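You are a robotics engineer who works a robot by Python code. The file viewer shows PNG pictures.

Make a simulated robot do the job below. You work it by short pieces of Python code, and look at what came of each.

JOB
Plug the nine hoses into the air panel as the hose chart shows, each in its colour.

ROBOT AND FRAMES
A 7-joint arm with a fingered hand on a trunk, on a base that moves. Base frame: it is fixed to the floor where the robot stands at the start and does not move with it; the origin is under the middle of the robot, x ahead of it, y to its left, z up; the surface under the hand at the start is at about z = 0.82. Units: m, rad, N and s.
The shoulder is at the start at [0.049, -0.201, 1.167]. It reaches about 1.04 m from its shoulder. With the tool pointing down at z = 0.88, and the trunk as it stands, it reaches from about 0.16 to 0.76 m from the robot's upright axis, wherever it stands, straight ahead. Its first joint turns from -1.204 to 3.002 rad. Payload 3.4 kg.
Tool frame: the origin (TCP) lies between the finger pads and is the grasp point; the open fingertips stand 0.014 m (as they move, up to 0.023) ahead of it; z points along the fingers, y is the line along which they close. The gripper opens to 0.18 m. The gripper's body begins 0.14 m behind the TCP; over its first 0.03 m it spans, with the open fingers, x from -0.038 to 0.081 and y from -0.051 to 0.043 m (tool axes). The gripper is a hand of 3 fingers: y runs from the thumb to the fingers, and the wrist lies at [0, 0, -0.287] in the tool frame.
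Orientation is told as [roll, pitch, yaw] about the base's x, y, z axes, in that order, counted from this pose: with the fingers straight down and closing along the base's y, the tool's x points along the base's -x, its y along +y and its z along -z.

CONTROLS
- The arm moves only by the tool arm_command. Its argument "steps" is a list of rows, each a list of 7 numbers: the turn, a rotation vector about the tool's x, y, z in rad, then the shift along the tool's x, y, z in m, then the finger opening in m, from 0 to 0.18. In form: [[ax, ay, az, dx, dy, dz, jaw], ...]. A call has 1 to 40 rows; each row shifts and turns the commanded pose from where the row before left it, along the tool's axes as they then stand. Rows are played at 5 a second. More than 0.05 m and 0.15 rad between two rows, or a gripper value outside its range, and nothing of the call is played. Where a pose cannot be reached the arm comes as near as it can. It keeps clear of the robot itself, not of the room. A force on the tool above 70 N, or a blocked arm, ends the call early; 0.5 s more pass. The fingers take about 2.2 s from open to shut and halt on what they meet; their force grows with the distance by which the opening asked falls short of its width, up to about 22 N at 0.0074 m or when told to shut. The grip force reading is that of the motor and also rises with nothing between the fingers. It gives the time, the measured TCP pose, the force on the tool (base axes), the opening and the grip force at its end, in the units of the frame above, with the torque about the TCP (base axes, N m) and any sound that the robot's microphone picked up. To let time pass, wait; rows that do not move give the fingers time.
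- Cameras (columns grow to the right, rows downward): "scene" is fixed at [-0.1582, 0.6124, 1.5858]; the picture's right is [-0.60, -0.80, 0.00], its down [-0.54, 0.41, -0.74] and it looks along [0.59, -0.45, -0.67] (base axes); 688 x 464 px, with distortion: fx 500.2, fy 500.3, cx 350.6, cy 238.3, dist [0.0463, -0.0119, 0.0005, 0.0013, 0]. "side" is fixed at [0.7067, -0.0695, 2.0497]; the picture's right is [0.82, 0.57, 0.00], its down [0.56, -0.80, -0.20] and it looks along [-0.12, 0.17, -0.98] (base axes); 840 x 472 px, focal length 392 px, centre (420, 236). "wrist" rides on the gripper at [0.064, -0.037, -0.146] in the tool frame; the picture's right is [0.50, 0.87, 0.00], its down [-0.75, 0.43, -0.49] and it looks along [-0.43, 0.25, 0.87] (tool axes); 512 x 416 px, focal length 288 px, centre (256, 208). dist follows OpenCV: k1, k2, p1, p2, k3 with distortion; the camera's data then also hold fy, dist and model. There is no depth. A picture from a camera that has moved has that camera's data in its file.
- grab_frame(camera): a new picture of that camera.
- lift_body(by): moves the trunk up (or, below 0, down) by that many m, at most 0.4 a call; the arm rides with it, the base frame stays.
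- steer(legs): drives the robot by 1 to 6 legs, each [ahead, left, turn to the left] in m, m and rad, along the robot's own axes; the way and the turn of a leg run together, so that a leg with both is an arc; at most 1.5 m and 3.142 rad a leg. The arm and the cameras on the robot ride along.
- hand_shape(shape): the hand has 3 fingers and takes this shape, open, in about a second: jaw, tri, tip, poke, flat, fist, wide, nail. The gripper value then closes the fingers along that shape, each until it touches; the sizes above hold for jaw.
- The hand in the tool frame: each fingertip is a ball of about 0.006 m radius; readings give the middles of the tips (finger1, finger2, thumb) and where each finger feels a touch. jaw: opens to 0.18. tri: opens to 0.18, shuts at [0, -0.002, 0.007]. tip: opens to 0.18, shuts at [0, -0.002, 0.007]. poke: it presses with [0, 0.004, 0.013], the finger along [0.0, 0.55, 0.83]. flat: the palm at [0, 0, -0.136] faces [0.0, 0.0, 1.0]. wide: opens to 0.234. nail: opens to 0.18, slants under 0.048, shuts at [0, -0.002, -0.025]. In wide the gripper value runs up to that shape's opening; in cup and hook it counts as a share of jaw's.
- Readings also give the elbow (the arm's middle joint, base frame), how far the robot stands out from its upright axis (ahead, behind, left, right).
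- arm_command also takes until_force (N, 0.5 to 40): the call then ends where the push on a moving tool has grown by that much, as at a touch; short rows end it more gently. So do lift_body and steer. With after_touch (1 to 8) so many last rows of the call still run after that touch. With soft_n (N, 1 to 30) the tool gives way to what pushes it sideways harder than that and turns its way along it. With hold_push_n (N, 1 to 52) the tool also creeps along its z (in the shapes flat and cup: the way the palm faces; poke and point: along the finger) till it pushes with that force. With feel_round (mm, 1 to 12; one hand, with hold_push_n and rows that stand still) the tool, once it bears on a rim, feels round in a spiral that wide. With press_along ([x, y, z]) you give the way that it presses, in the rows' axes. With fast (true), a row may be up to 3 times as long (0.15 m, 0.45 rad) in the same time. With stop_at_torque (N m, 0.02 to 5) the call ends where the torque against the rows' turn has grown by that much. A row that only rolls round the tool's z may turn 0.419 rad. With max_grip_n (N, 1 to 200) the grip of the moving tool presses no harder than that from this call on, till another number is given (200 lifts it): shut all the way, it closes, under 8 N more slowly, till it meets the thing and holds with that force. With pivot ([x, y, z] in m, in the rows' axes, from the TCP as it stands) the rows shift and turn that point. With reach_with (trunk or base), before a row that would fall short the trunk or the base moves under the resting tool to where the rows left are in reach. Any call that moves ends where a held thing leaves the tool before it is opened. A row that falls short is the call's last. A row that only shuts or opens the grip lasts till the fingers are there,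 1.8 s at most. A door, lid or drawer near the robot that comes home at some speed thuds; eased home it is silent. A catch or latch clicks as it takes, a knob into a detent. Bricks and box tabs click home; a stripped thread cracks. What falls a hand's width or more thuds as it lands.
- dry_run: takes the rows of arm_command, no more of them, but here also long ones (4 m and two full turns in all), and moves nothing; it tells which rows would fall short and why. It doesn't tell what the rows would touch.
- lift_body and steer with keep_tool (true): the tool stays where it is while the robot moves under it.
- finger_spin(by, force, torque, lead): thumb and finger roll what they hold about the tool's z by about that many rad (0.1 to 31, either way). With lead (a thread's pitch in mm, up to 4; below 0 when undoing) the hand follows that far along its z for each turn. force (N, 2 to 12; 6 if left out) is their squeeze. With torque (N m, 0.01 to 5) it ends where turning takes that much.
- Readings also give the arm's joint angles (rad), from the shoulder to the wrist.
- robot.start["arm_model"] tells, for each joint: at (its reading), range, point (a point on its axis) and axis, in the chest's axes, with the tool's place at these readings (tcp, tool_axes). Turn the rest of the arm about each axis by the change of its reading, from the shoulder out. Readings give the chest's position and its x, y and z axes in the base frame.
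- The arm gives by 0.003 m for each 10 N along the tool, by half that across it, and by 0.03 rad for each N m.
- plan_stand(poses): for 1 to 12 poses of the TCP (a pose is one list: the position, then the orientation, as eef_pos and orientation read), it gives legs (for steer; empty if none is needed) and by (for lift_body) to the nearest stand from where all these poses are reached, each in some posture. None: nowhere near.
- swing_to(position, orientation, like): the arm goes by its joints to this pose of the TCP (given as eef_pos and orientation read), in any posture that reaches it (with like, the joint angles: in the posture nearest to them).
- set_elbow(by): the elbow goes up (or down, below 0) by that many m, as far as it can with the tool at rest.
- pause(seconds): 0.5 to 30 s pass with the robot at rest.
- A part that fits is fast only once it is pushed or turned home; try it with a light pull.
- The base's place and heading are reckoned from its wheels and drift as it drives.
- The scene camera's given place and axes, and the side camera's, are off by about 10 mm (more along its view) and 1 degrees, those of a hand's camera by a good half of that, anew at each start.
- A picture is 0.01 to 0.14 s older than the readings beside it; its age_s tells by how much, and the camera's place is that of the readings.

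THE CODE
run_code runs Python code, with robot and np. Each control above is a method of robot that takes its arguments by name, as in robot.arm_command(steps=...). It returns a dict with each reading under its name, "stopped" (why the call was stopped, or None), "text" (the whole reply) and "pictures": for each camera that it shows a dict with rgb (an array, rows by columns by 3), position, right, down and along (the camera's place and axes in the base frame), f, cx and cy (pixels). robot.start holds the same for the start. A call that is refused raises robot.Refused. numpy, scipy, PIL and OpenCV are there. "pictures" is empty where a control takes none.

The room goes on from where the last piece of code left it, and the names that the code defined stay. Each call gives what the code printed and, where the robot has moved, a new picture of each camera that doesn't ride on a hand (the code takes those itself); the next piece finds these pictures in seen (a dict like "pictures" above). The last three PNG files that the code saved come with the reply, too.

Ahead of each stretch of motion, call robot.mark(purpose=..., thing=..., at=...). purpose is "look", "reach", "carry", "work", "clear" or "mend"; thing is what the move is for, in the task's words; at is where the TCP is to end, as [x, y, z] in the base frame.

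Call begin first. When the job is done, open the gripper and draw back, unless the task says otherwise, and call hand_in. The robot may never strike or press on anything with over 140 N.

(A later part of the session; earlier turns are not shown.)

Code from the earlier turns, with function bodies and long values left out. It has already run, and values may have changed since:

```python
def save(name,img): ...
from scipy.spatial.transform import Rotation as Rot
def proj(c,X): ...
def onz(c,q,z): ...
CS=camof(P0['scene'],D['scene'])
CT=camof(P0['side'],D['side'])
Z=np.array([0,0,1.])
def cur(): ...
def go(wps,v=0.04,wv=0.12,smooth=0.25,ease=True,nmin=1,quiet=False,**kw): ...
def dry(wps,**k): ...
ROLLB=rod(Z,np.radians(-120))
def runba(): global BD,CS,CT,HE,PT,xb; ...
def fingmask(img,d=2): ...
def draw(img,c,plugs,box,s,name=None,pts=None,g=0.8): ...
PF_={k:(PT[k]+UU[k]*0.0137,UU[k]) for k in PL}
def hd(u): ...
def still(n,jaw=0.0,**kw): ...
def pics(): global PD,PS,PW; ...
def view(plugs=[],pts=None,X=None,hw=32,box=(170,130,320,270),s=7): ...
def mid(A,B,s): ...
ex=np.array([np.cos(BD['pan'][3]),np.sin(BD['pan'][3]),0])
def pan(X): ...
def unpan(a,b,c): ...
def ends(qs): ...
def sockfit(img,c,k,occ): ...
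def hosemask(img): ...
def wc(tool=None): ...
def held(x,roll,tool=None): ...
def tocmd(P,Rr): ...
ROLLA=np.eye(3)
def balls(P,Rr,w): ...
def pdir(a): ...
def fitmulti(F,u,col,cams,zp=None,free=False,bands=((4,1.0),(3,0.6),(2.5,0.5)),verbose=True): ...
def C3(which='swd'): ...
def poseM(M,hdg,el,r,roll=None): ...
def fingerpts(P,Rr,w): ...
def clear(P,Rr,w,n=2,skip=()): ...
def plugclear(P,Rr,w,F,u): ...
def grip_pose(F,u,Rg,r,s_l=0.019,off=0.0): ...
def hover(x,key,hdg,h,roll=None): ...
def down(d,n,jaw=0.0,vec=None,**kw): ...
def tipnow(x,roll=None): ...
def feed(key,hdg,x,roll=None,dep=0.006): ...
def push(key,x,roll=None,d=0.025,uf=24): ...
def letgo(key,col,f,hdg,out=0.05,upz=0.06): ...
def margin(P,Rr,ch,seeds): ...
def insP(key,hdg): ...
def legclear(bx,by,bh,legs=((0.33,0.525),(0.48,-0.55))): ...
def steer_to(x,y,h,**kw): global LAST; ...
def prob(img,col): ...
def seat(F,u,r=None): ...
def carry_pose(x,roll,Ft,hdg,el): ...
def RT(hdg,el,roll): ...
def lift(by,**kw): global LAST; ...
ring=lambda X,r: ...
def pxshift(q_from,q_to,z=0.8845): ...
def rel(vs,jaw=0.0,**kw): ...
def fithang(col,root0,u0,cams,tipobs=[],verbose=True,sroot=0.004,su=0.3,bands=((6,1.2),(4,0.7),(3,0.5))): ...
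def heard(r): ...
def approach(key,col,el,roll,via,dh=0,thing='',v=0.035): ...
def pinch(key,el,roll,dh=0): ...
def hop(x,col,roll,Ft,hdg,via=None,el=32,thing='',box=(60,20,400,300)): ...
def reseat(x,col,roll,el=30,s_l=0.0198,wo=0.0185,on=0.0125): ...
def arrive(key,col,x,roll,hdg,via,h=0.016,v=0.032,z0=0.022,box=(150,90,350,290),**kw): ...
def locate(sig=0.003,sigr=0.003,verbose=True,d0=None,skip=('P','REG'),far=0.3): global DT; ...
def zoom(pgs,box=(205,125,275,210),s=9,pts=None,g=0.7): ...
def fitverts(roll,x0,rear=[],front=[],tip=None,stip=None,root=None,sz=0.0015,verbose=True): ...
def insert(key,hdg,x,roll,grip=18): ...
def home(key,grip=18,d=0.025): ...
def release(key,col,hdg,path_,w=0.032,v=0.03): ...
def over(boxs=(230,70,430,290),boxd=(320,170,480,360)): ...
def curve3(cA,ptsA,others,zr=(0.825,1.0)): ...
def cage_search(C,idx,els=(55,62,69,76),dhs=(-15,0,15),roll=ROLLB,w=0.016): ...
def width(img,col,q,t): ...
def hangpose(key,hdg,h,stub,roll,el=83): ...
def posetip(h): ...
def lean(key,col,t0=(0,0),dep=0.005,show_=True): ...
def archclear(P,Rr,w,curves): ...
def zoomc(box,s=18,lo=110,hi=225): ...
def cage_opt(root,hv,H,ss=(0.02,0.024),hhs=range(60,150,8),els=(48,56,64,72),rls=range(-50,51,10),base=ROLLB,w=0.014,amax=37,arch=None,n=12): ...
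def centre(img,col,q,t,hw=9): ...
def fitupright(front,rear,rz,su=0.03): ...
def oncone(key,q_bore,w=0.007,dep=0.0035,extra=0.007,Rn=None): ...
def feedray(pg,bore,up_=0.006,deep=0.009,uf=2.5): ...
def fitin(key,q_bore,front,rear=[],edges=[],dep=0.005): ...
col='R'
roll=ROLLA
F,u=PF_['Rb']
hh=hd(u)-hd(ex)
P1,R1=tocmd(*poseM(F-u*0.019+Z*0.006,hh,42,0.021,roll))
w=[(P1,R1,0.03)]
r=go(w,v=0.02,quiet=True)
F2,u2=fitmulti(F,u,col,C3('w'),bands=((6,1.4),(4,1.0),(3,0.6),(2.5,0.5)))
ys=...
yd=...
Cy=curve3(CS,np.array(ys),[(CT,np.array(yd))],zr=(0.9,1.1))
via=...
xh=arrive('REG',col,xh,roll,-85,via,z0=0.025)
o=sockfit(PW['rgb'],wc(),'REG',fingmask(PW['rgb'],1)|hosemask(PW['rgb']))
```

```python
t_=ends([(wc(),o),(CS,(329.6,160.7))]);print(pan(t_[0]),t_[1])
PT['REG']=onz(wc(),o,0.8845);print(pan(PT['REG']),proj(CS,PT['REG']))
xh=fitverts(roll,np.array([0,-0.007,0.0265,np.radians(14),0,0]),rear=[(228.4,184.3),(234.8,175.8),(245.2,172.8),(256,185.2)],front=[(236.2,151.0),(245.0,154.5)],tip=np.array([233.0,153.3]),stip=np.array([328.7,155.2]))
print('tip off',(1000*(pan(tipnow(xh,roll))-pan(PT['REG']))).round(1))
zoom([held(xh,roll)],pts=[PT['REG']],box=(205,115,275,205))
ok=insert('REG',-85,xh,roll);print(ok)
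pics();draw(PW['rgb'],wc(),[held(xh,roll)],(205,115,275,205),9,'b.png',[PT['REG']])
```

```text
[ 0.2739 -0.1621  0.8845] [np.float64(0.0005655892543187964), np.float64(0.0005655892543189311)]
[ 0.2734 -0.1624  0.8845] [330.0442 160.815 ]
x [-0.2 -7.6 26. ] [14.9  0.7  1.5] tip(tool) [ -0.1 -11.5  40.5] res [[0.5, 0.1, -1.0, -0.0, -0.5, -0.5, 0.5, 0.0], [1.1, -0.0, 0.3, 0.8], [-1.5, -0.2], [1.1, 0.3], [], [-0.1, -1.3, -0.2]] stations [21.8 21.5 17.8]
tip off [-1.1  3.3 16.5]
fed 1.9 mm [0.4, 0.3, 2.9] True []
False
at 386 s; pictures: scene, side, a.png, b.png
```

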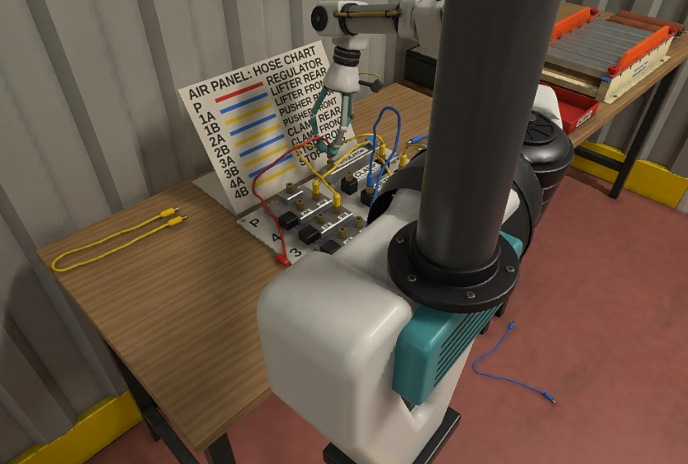

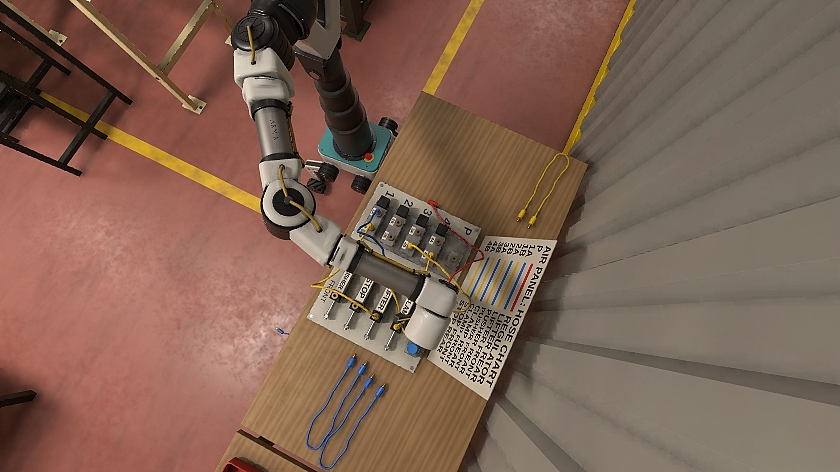

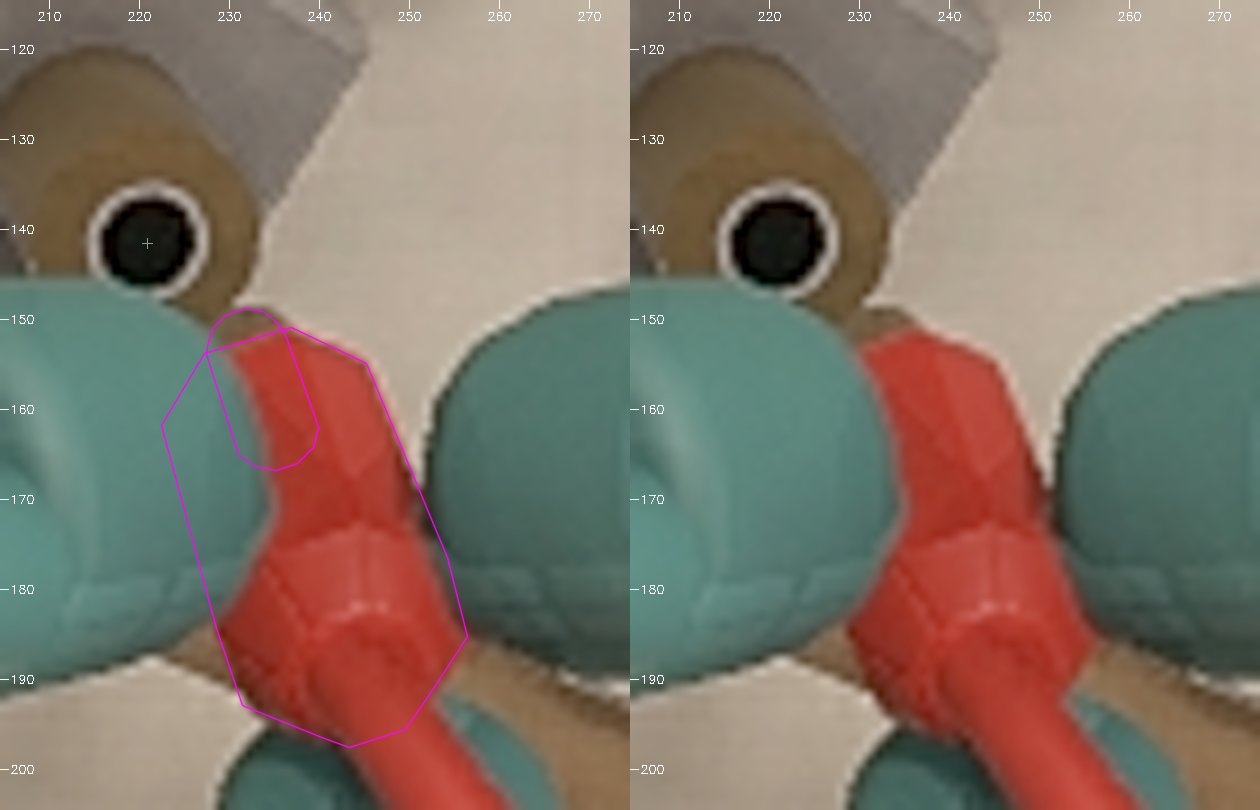

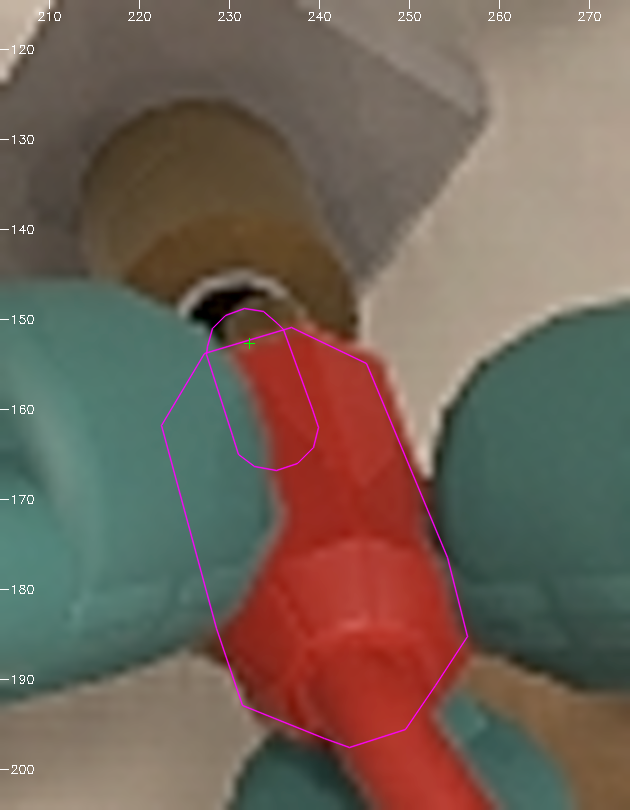

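```python
s=pxshift((234.2,151.9),(230.8,151.0));print(s*1000)
r=rel([Z*0.0025+s*0.3,s*0.7],quiet=True);a0=cur()[0]
r=down(0.0095,4,until_force=6,quiet=True);d=a0[2]-cur()[0][2];print('fed',d*1000,r['contact_force'],bool(r['stopped']))
if d>0.0045: ok=home('REG');print(ok)
pics();draw(PW['rgb'],wc(),[held(xh,roll)],(205,115,275,205),9,'b.png',[PT['REG']])
```

```text
[ 0.9087 -2.1937  0.    ]
fed 7.099999999999995 [-0.8, -0.6, 3.2] False
push [  1.3   0.4 -13.4] [-1.1, -2.5, 26.4] False ['heard: snap'] [[0.0077, 0.0074, 0.0055], [-0.006, 0.0086, 0.0067], [-0.0007, -0.0103, 0.0038]]
True
at 390 s; pictures: scene, side, b.png
```

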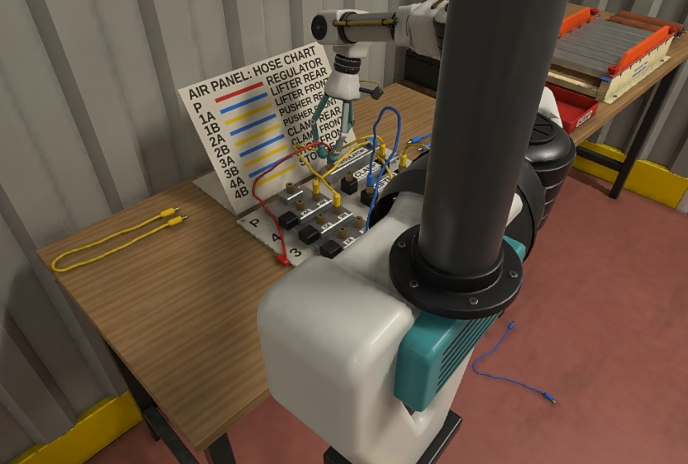

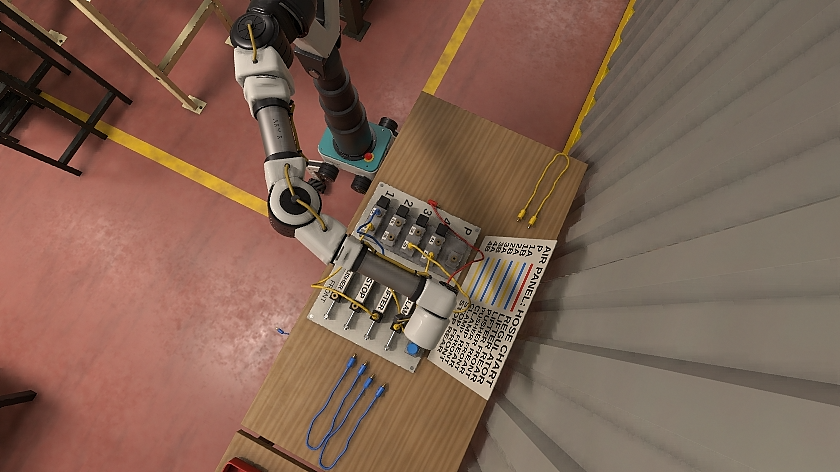

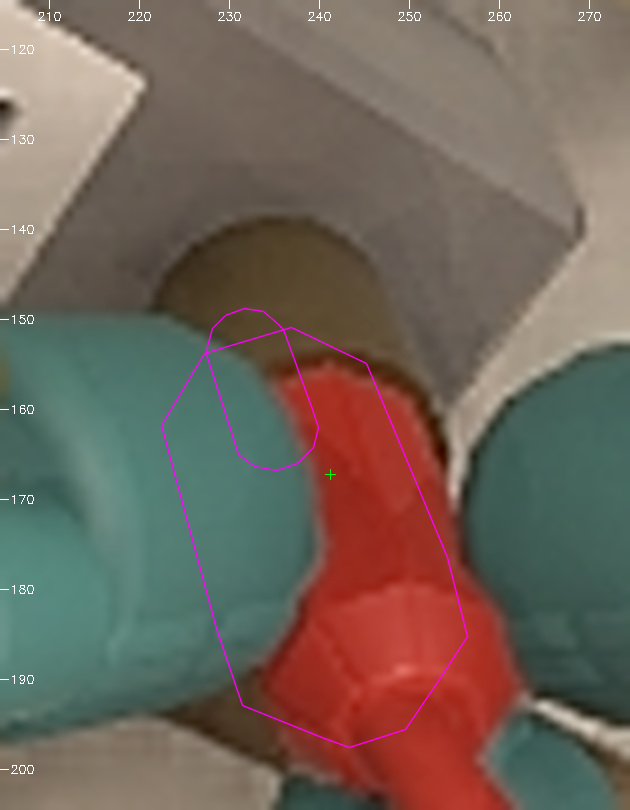

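```python
a0=cur()[0]+Z*0.012
pth=[(pdir(-100)*0.02+Z*0.06,None),(unpan(0.22,-0.14,1.03)-a0,RT(-90,100,ROLLA)),(unpan(0.175,0.02,1.0)-a0,RT(143,72,ROLLB))]
r=dry([(a0+p,cur()[1] if R_ is None else R_,0.03) for p,R_ in pth]);assert 'every row' in r['text']
release('REG',col,-85,pth,v=0.035);locate()
over(boxs=(230,100,400,290),boxd=(390,170,500,330));draw(PW['rgb'],wc(),[],(0,0,512,416),2,'w.png',[PT['P']])
```

```text
11 every row is in reach
fingertips at the last pose, as now bent (base frame): [[0.586, 0.179, 0.984], [0.598, 0.181, 0.98], [0.593, 0.161, 0.981]]
eased [-1.9, 1.0, 6.0] []
[0.2, -0.1, -0.1] None []
DT [2.1 5.4 0.  0.  0.  5.6] {'3A': 0.0}
at 396 s; pictures: scene, side, a.png, w.png
```

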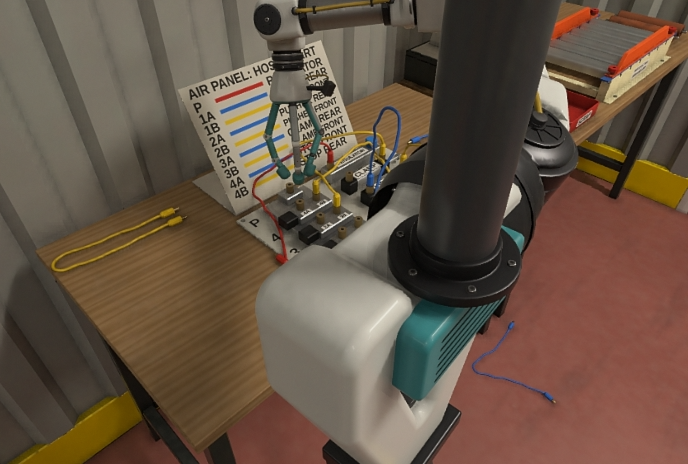

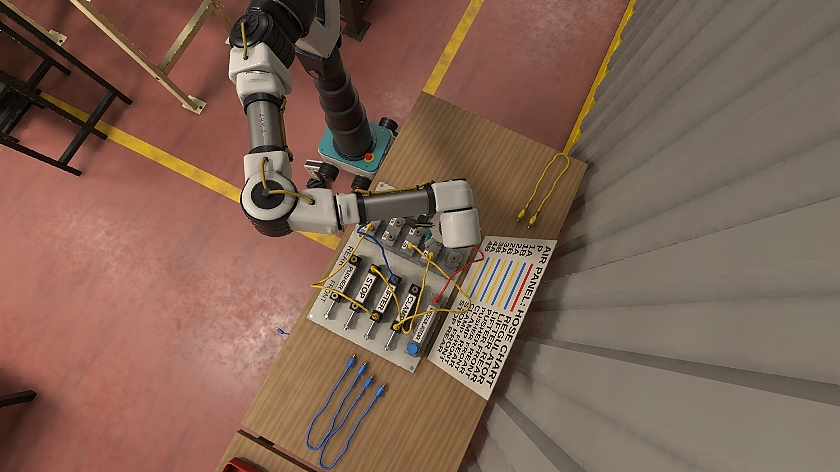

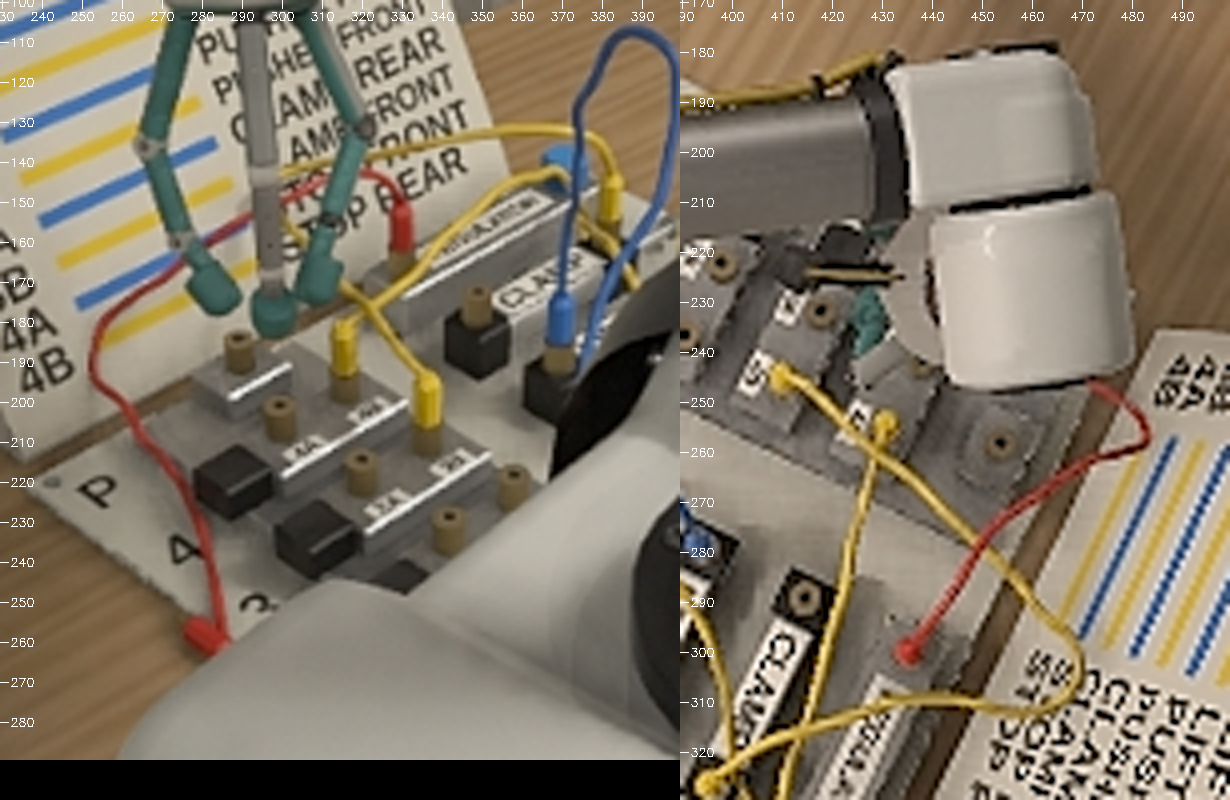

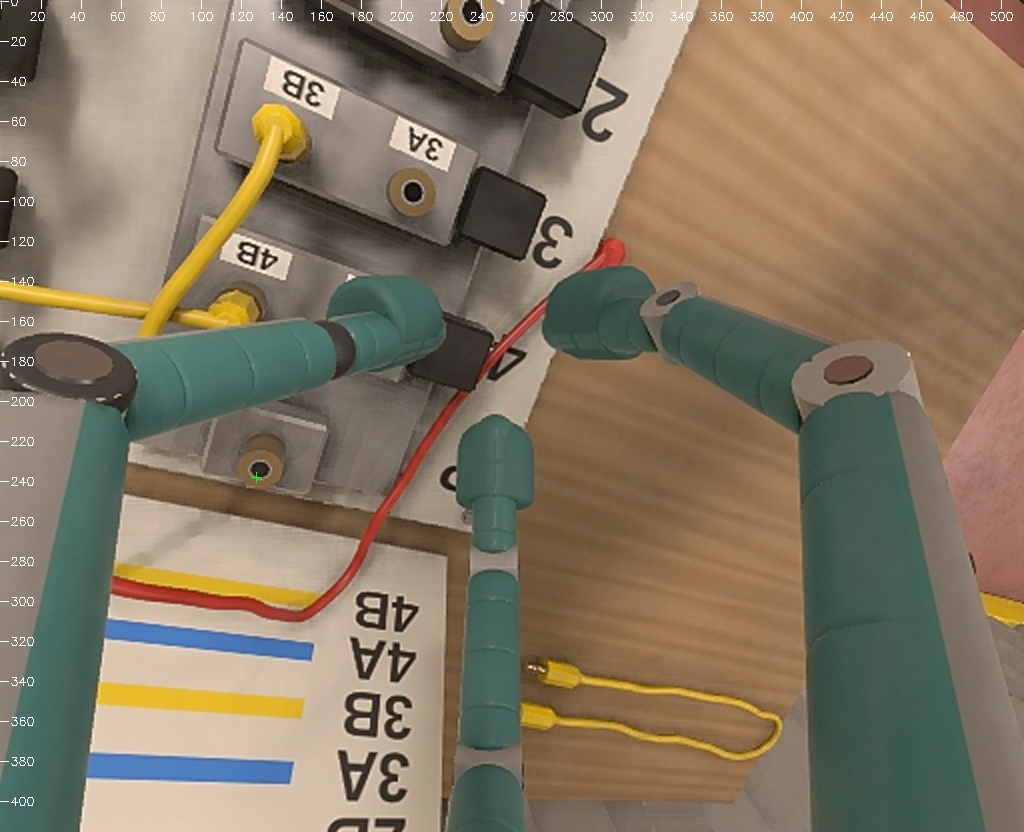

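```python
def trace(img,col,pts,hw=7):
    p=np.array(pts,float);T_=np.gradient(p,axis=0);return np.array([centre(img,col,q,t,hw)[0] for q,t in zip(p,T_)])
pw=np.vstack([[(304.5,126)],trace(PW['rgb'],'R',[(296,133),(270,154),(260,164),(250,175),(235,194),(215,220),(197.5,247.5),(180,280)])])
ps=np.vstack([[(286,261)],trace(PS['rgb'],'R',[(284.7,254),(283.5,247),(281,234.7),(276,222),(269.8,213.5),(262,203.5),(253.5,193.5)],3)])
C=curve3(wc(),pw,[(CS,ps)],zr=(0.82,0.95));print(np.c_[pan(C[:,:3]),C[:,3]].round(4))
o=sockfit(PW['rgb'],wc(),'P',fingmask(PW['rgb'],1)|hosemask(PW['rgb']));print(o,proj(wc(),PT['P']),proj(CS,PT['P']))
save('a.png',np.hstack([draw(PW['rgb'],wc(),[],(230,105,330,205),8,None,list(C[:,:3])),draw(PS['rgb'],CS,[],(262,220,312,270),16,None,list(C[:,:3]))]))
save('b.png',np.hstack([draw(PW['rgb'],wc(),[],(110,215,150,255),12,None,[PT['P']]),draw(PS['rgb'],CS,[],(278,174,302,198),20,None,[PT['P']])]))
```

```text
code160:4: RuntimeWarning: invalid value encountered in divide
  return np.array(q)+n*(p@s)/p.sum(),p.sum()*0.25
[[0.1218 0.1153 0.8315 0.0449]
 [0.1314 0.1093 0.828  0.0496]
 [0.1632 0.0888 0.8335 0.021 ]
 [0.1768 0.0808 0.8375 0.0501]
 [0.1909 0.0728 0.84   0.0727]
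 [   nan    nan    nan    nan]
 [0.2485 0.0524 0.846  0.0683]
 [0.2828 0.0438 0.8495 0.076 ]
 [0.3243 0.037  0.8515 0.0864]]
[129.5805 234.3386] [127.9733 238.2134] [288.5552 183.6263]
code21:45: RuntimeWarning: invalid value encountered in cast
  T=lambda q:np.round(((q-[x0,y0])+0.5)*s-0.5).astype(np.int32)
at 396 s; pictures: a.png, b.png
```

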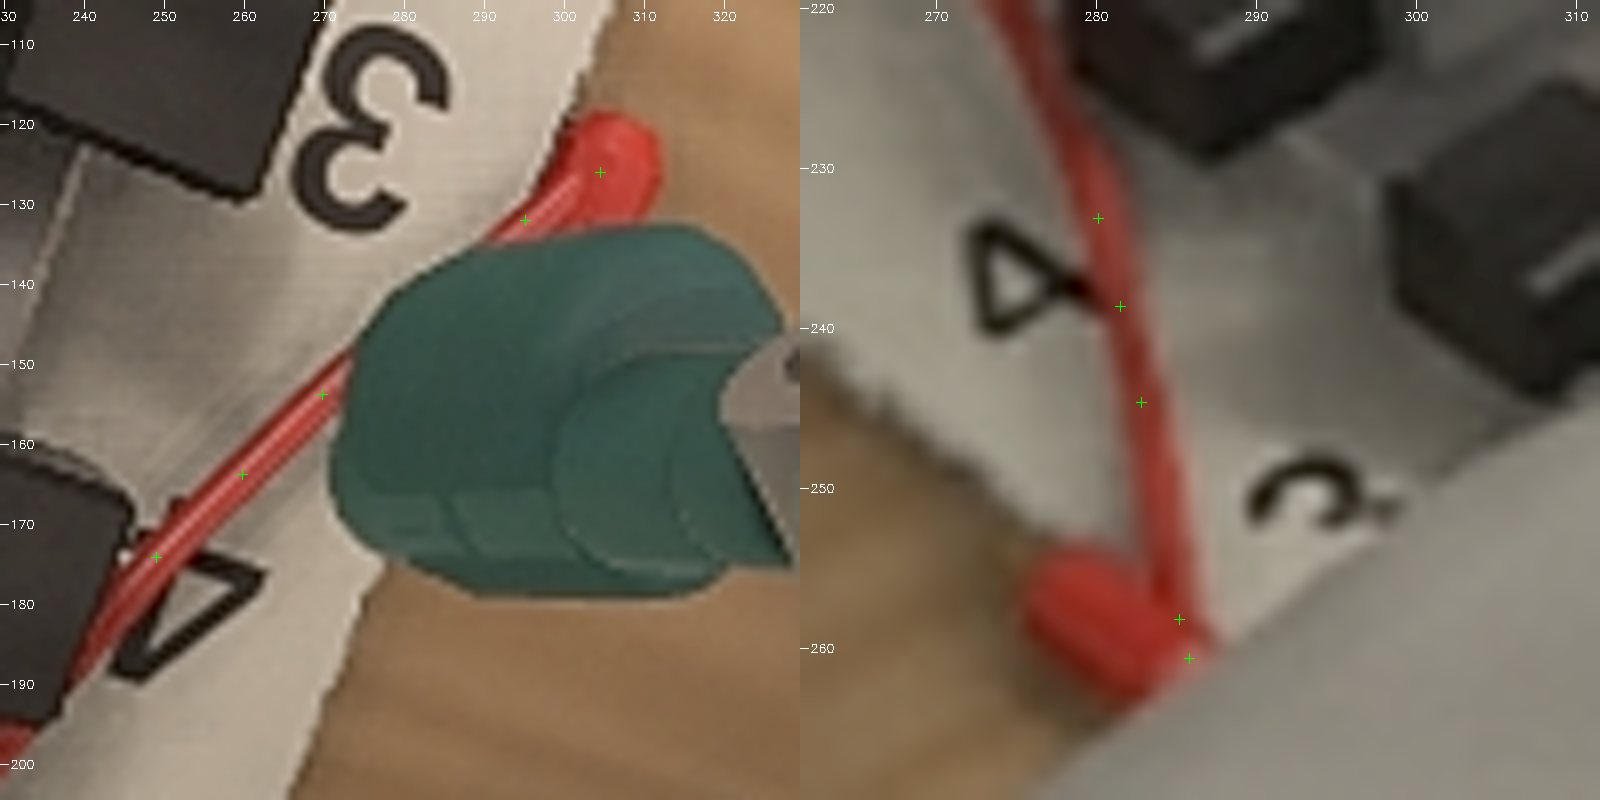

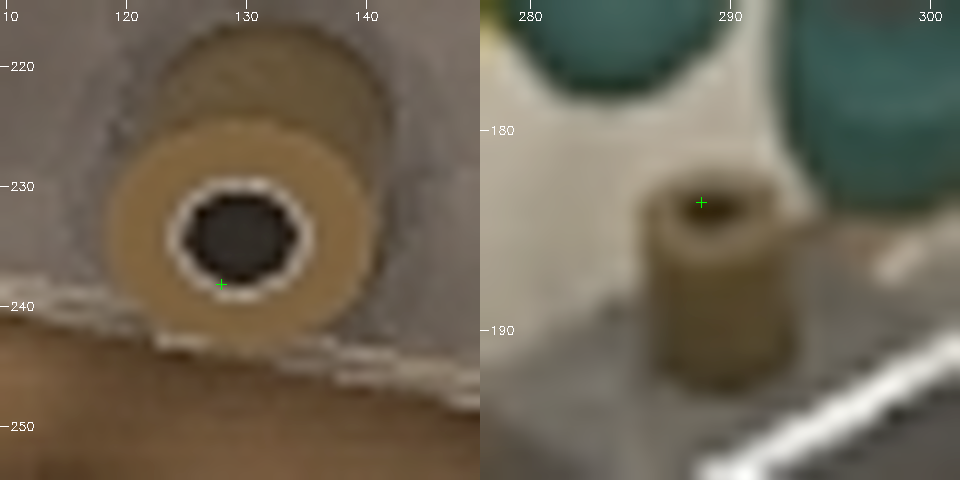

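```python
t_=ends([(wc(),o),(CS,(289.15,183.75))]);print(pan(t_[0]),t_[1])
PT['P']=onz(wc(),o,0.8845);print(pan(PT['P']),proj(CS,PT['P']))
# the manifold's edge and the coil's corner
for q in ((205,247),(218,195),(247,168),(236,194)): print(q,[pan(onz(wc(),q,z_)).round(4)[:2].tolist() for z_ in (0.829,0.845,0.867)])
draw(PW['rgb'],wc(),[],(90,140,280,320),5,'a.png',[unpan(0.297,0.03,0.845),unpan(0.25,0.03,0.845),unpan(0.221,0.0586,0.867),unpan(0.188,0.0586,0.867),unpan(0.3055,0.11,0.829),unpan(0.3055,0.05,0.829)])
Hk=unpan(0.247,0.053,0.846)
for hh in (136,):
  for w_ in (0.022,0.026):
    Rk=RT(hh,90,ROLLB);Pk=Hk+pdir(76)*0.004;Pk[2]=0.838+0.007
    print(hh,w_,clear(Pk,Rk,w_,3),pan(balls(Pk,Rk,w_)).round(4).tolist())
```

```text
[ 0.2681 -0.0243  0.8863] [np.float64(0.0006933495551811624), np.float64(0.000693349555181161)]
[ 0.2683 -0.0247  0.8845] [289.5341 184.3802]
(205, 247) [[0.2903, 0.0585], [0.2828, 0.054], [0.2725, 0.0478]]
(218, 195) [[0.2257, 0.0515], [0.2216, 0.0474], [0.216, 0.0417]]
(247, 168) [[0.1867, 0.0717], [0.1847, 0.0665], [0.182, 0.0593]]
(236, 194) [[0.2185, 0.0706], [0.2148, 0.0655], [0.2098, 0.0584]]
136 0.022 [(-2.0, 'manifold', 'th', 2), (3.0, 'plate', 'f1', 0), (8.6, 'valve3', 'f1', 2)] [[0.2357, 0.0687, 0.838], [0.2643, 0.0616, 0.838], [0.2438, 0.0404, 0.838]]
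136 0.026 [(-3.9, 'manifold', 'th', 2), (3.0, 'plate', 'f1', 0), (8.7, 'valve3', 'f1', 1)] [[0.2343, 0.0701, 0.838], [0.2662, 0.0621, 0.838], [0.2434, 0.0384, 0.838]]
at 396 s; pictures: a.png
```

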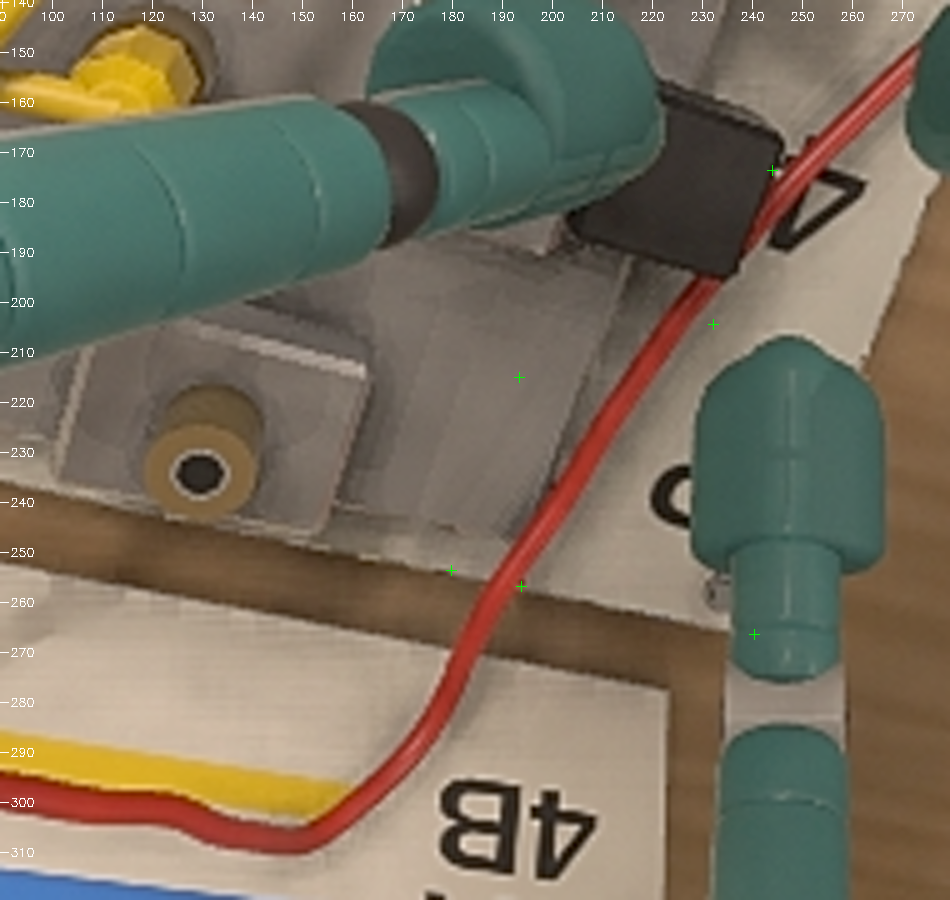

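```python
ps2=np.array([(329.5,149),(326,143.5),(320,141.5),(305,145.5),(290,152.5),(275,163),(262,174),(254.5,184),(253.5,193.5)])
pd2=np.array([(435.3,299),(443,287),(451,276),(456,271),(463,266),(474,261),(483,258),(480,250),(472,246)])
Cr=curve3(CT,pd2,[(CS,ps2)],zr=(0.84,1.0));print(np.c_[pan(Cr[:,:3]),Cr[:,3]].round(4))
# the chart's face
cs=[(236,217),(178,89),(320,41),(358,160)];cd=[(484.5,236),(557,240),(489,400),(430,356)]
for a_,b_ in (((236,217),(484.5,236)),((178,89),(557,240)),((320,41),(489,400))):
    t_=ends([(CS,a_),(CT,b_)]);print('chart',pan(t_[0]).round(3),round(t_[1][0],4))
over(boxs=(230,100,400,290),boxd=(390,170,500,330))
save('b.png',np.hstack([draw(PS['rgb'],CS,[],(240,125,345,215),8,None,list(Cr[:,:3])),draw(PD['rgb'],CT,[],(420,235,500,315),9,None,list(Cr[:,:3]))]))
```

```text
[[ 0.2715 -0.1617  0.92    0.6646]
 [ 0.2758 -0.1246  0.9535  0.1064]
 [ 0.2828 -0.0873  0.9555  0.036 ]
 [ 0.2896 -0.0677  0.9505  0.1123]
 [ 0.3018 -0.0443  0.939   0.0657]
 [ 0.3261 -0.0114  0.908   0.0387]
 [ 0.3496  0.0171  0.8665  0.0334]
 [ 0.3301  0.0321  0.8825  0.3072]
 [ 0.3015  0.0234  0.923   0.0826]]
chart [0.329 0.095 0.818] 0.0008
chart [0.479 0.093 1.089] 0.0004
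chart [ 0.479 -0.326  1.083] 0.0013
at 396 s; pictures: a.png, b.png
```

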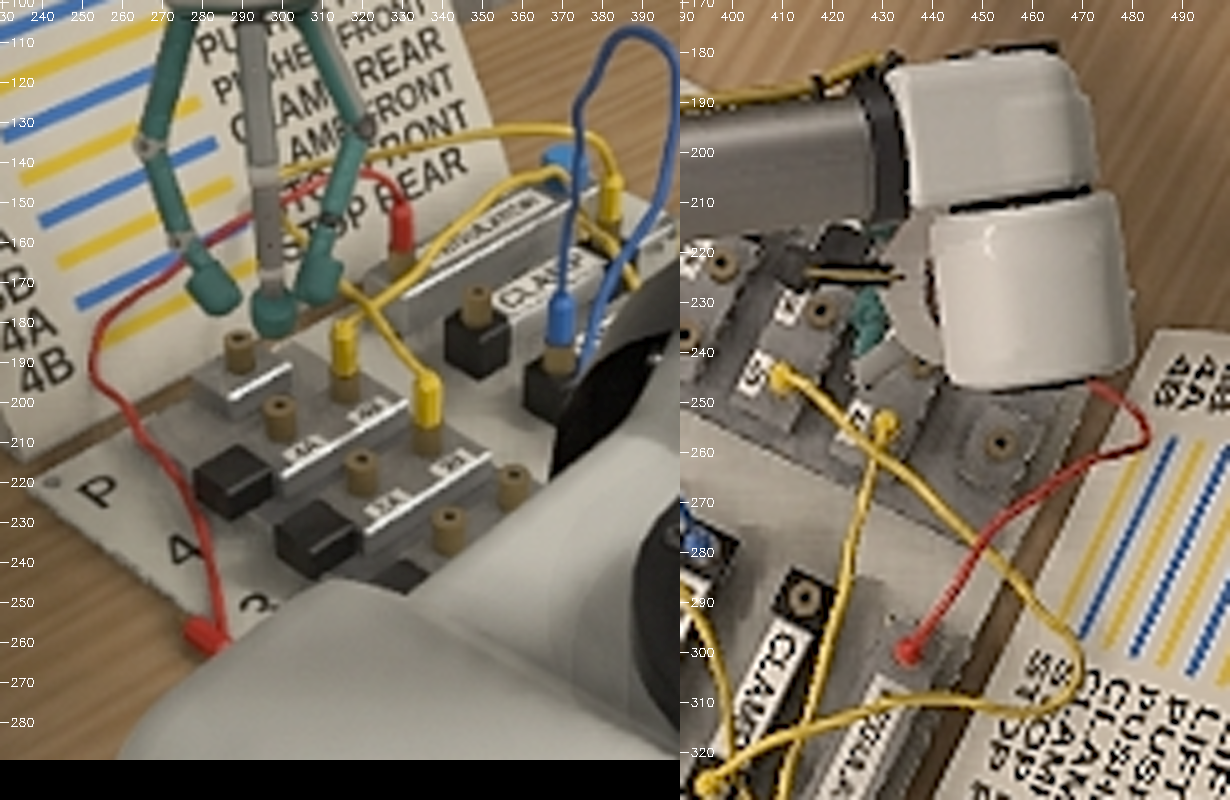

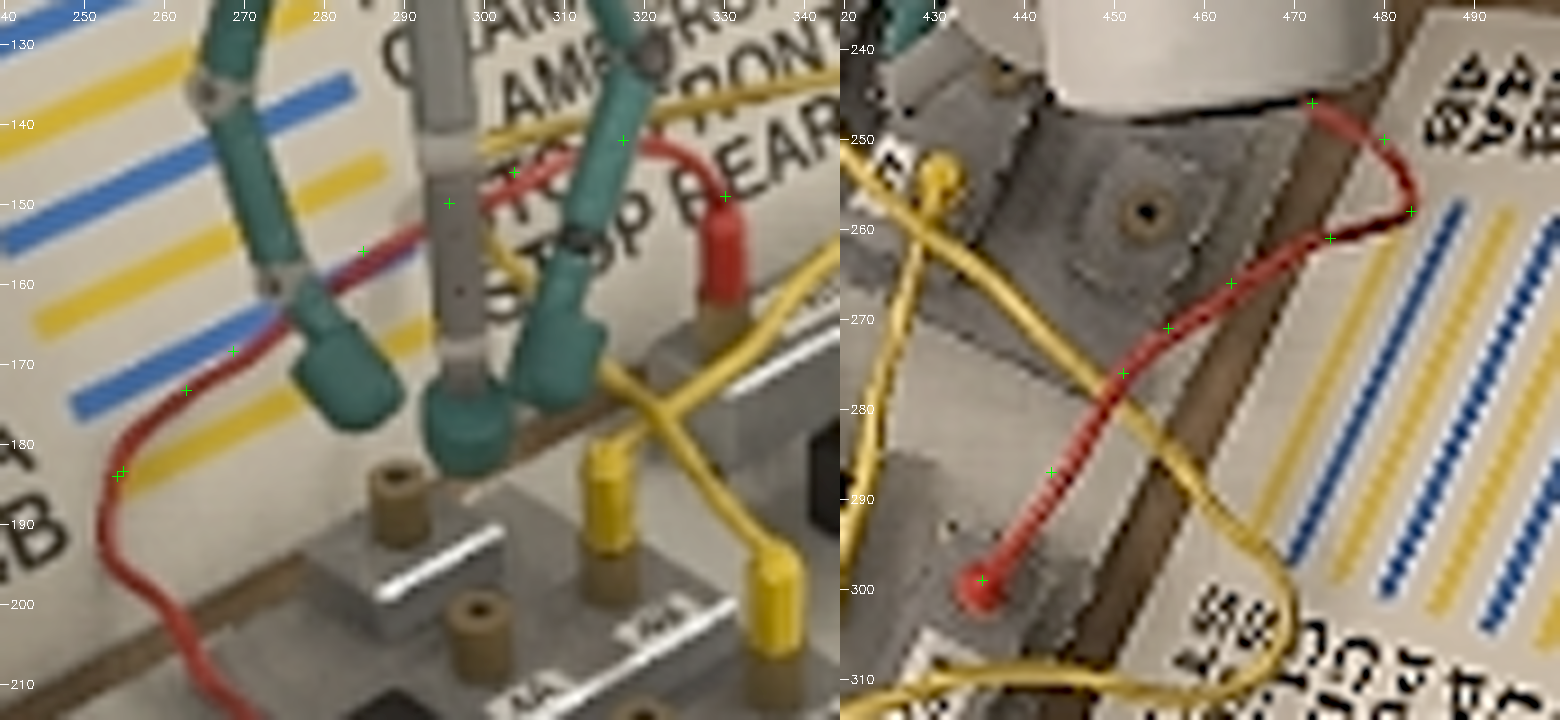

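```python
Hk=unpan(0.316,-0.024,0.922);Rk=RT(142,90,ROLLB);Pk=Hk-pdir(142)*0.004;Pk[2]=0.903+0.007
def chartclear(P,Rr,w):
    fp=fingerpts(P,Rr,w);Q=pan(fp[:,:3]);d=(0.331+(Q[:,2]-0.8225)*0.555-Q[:,0])*0.874
    d=np.where(Q[:,1]>0.095,np.hypot(np.maximum(d,0),Q[:,1]-0.095),d);d=np.where(Q[:,2]>1.09,np.maximum(d,Q[:,2]-1.09),d);return round(float((d-fp[:,3]).min()*1000),1)
print(clear(Pk,Rk,0.042,2),chartclear(Pk,Rk,0.042))
P1,R1=tocmd(Pk,Rk)
w=[(unpan(0.27,-0.01,0.995),mid(cur()[1],R1,0.8),0.04),(P1+Z*0.045,R1,0.042),(P1,R1,0.042)]
r=dry(w,v=0.03);assert 'every row' in r['text']
w2=[(unpan(0.30,-0.03,0.975),R1,0),(unpan(0.24,-0.045,1.02),RT(160,90,ROLLB),0),(unpan(0.175,-0.06,1.01),RT(180,90,ROLLB),0)]
r=dry(w+w2,v=0.03);assert 'every row' in r['text']
robot.mark(purpose='reach',thing='red hose, to lay it over the valves',at=[float(v) for v in P1])
r=go(w,v=0.03,quiet=True);print(r['contact_force'])
r=still(1,0.0,max_grip_n=5,quiet=True);print(r['gripper_width'],r['grasp_force'])
pics();draw(PW['rgb'],wc(),[],(110,60,400,340),2,'w.png')
robot.mark(purpose='carry',thing='red hose over the valves',at=[float(v) for v in w2[-1][0]])
r=go(w2,v=0.025,quiet=True);print(r['contact_force'],heard(r))
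pics();over(boxs=(230,70,410,290),boxd=(370,170,500,330));draw(PW['rgb'],wc(),[],(0,0,512,416),2,'b.png')
```

```text
[(24.4, 'P', 'f1', 0), (28.9, 'pblock', 'f1', 0)] 15.0
10 every row is in reach
fingertips at the last pose, as now bent (base frame): [[0.722, 0.153, 0.904], [0.761, 0.154, 0.905], [0.742, 0.12, 0.905]]
17 every row is in reach
fingertips at the last pose, as now bent (base frame): [[0.584, 0.09, 1.004], [0.614, 0.115, 1.005], [0.62, 0.076, 1.005]]
[0.1, -0.1, -0.1]
0.0 5.3
[4.3, -2.8, -4.0] []
at 403 s; pictures: scene, side, w.png, a.png, b.png
```

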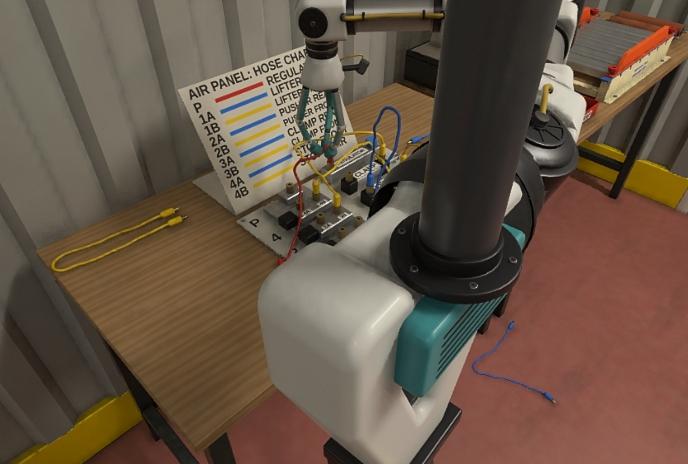

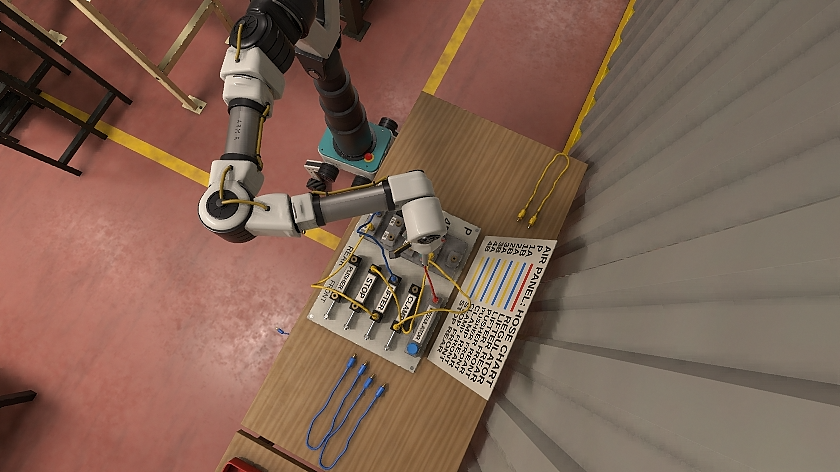

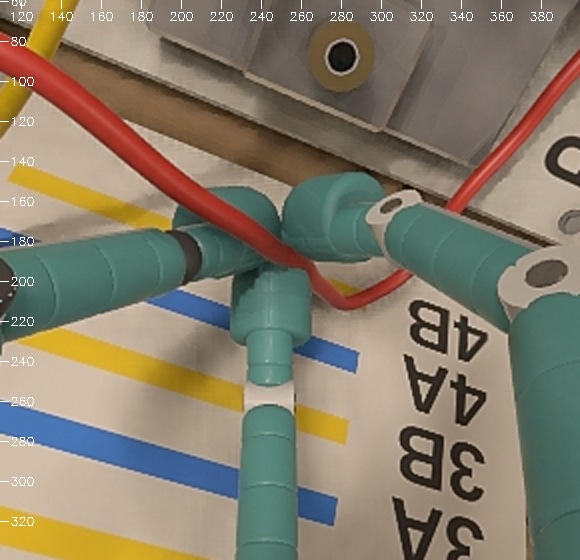

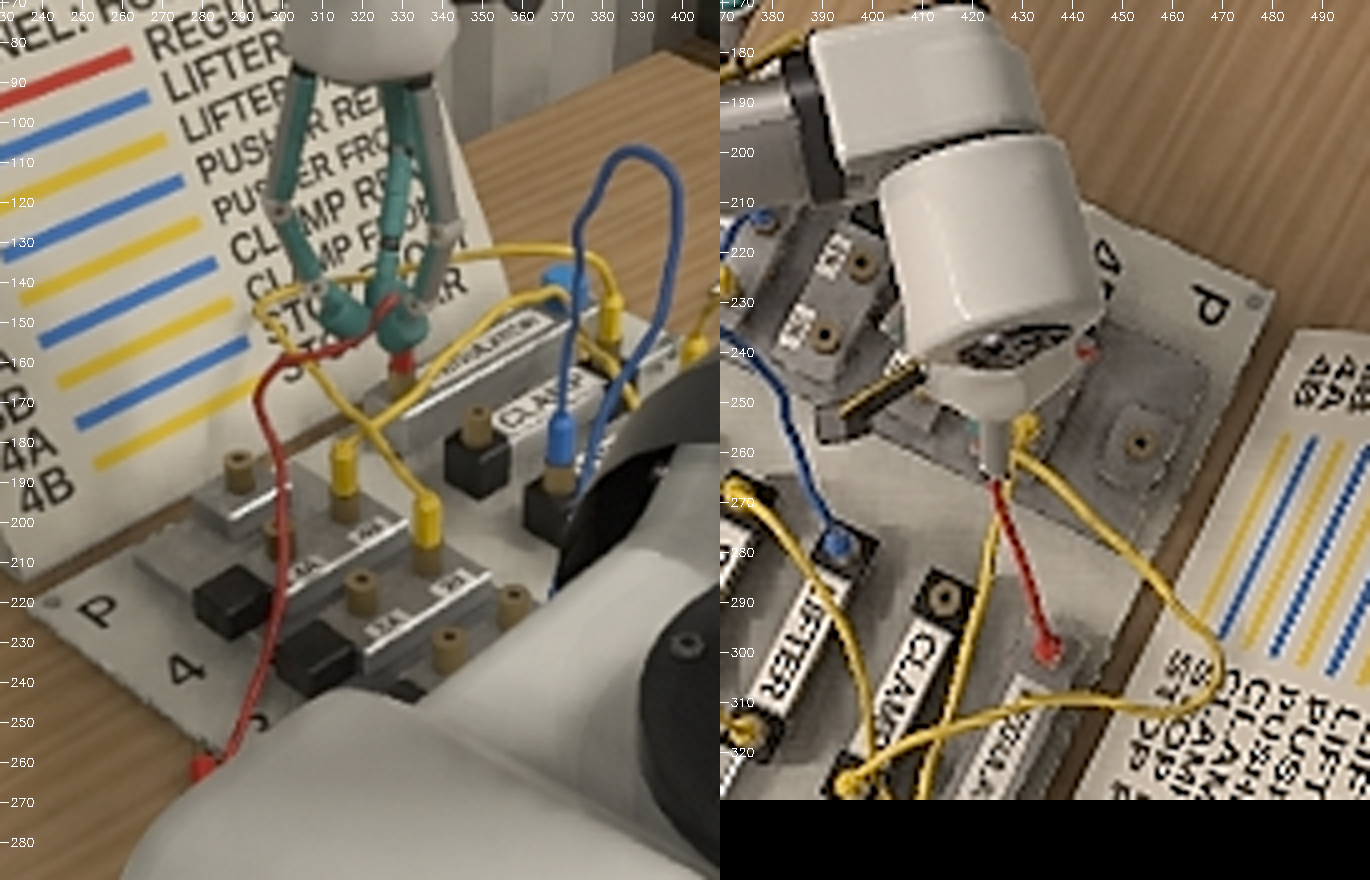

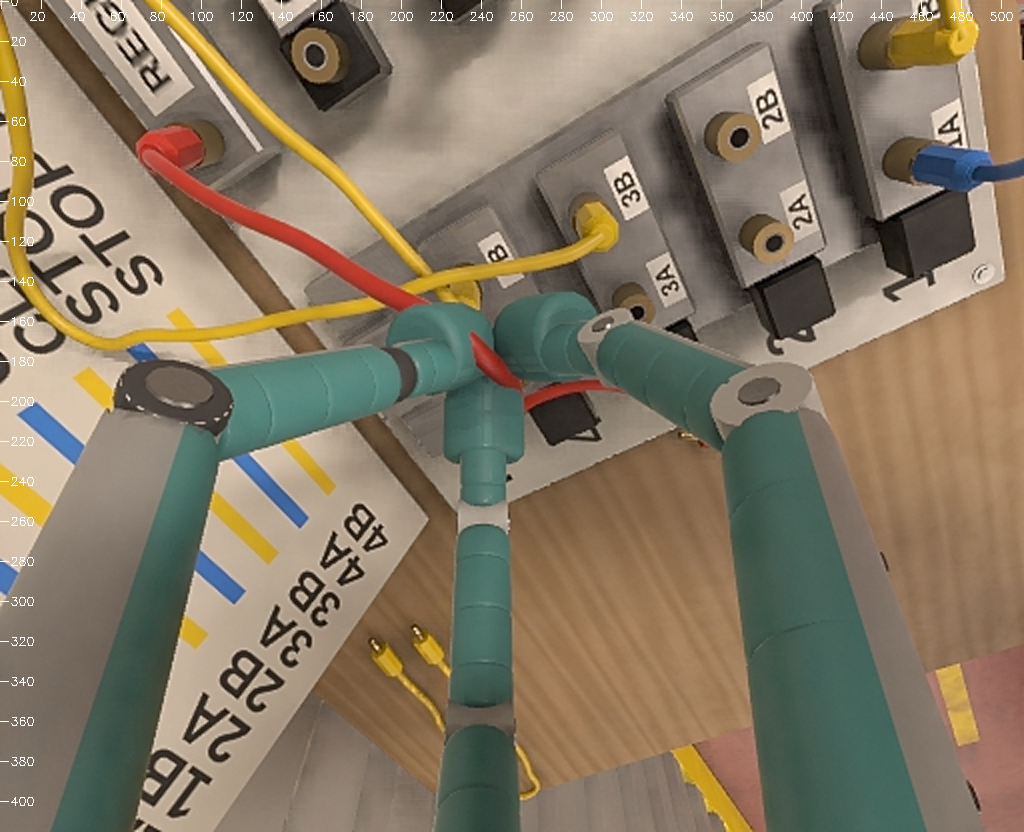

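```python
w2=[(unpan(0.165,-0.085,0.995),RT(188,90,ROLLB),0),(unpan(0.138,-0.10,0.962),RT(200,90,ROLLB),0)]
r=dry(w2,v=0.02);assert 'every row' in r['text']
r=go(w2,v=0.02,quiet=True);print(r['contact_force'],heard(r))
pics();over(boxs=(230,70,410,290),boxd=(370,170,500,330));draw(PW['rgb'],wc(),[],(0,0,512,416),2,'b.png')
```

```text
6 every row is in reach
fingertips at the last pose, as now bent (base frame): [[0.57, 0.044, 0.954], [0.578, 0.054, 0.955], [0.58, 0.045, 0.954]]
[0.5, 0.3, 0.2] []
at 405 s; pictures: scene, side, a.png, b.png
```

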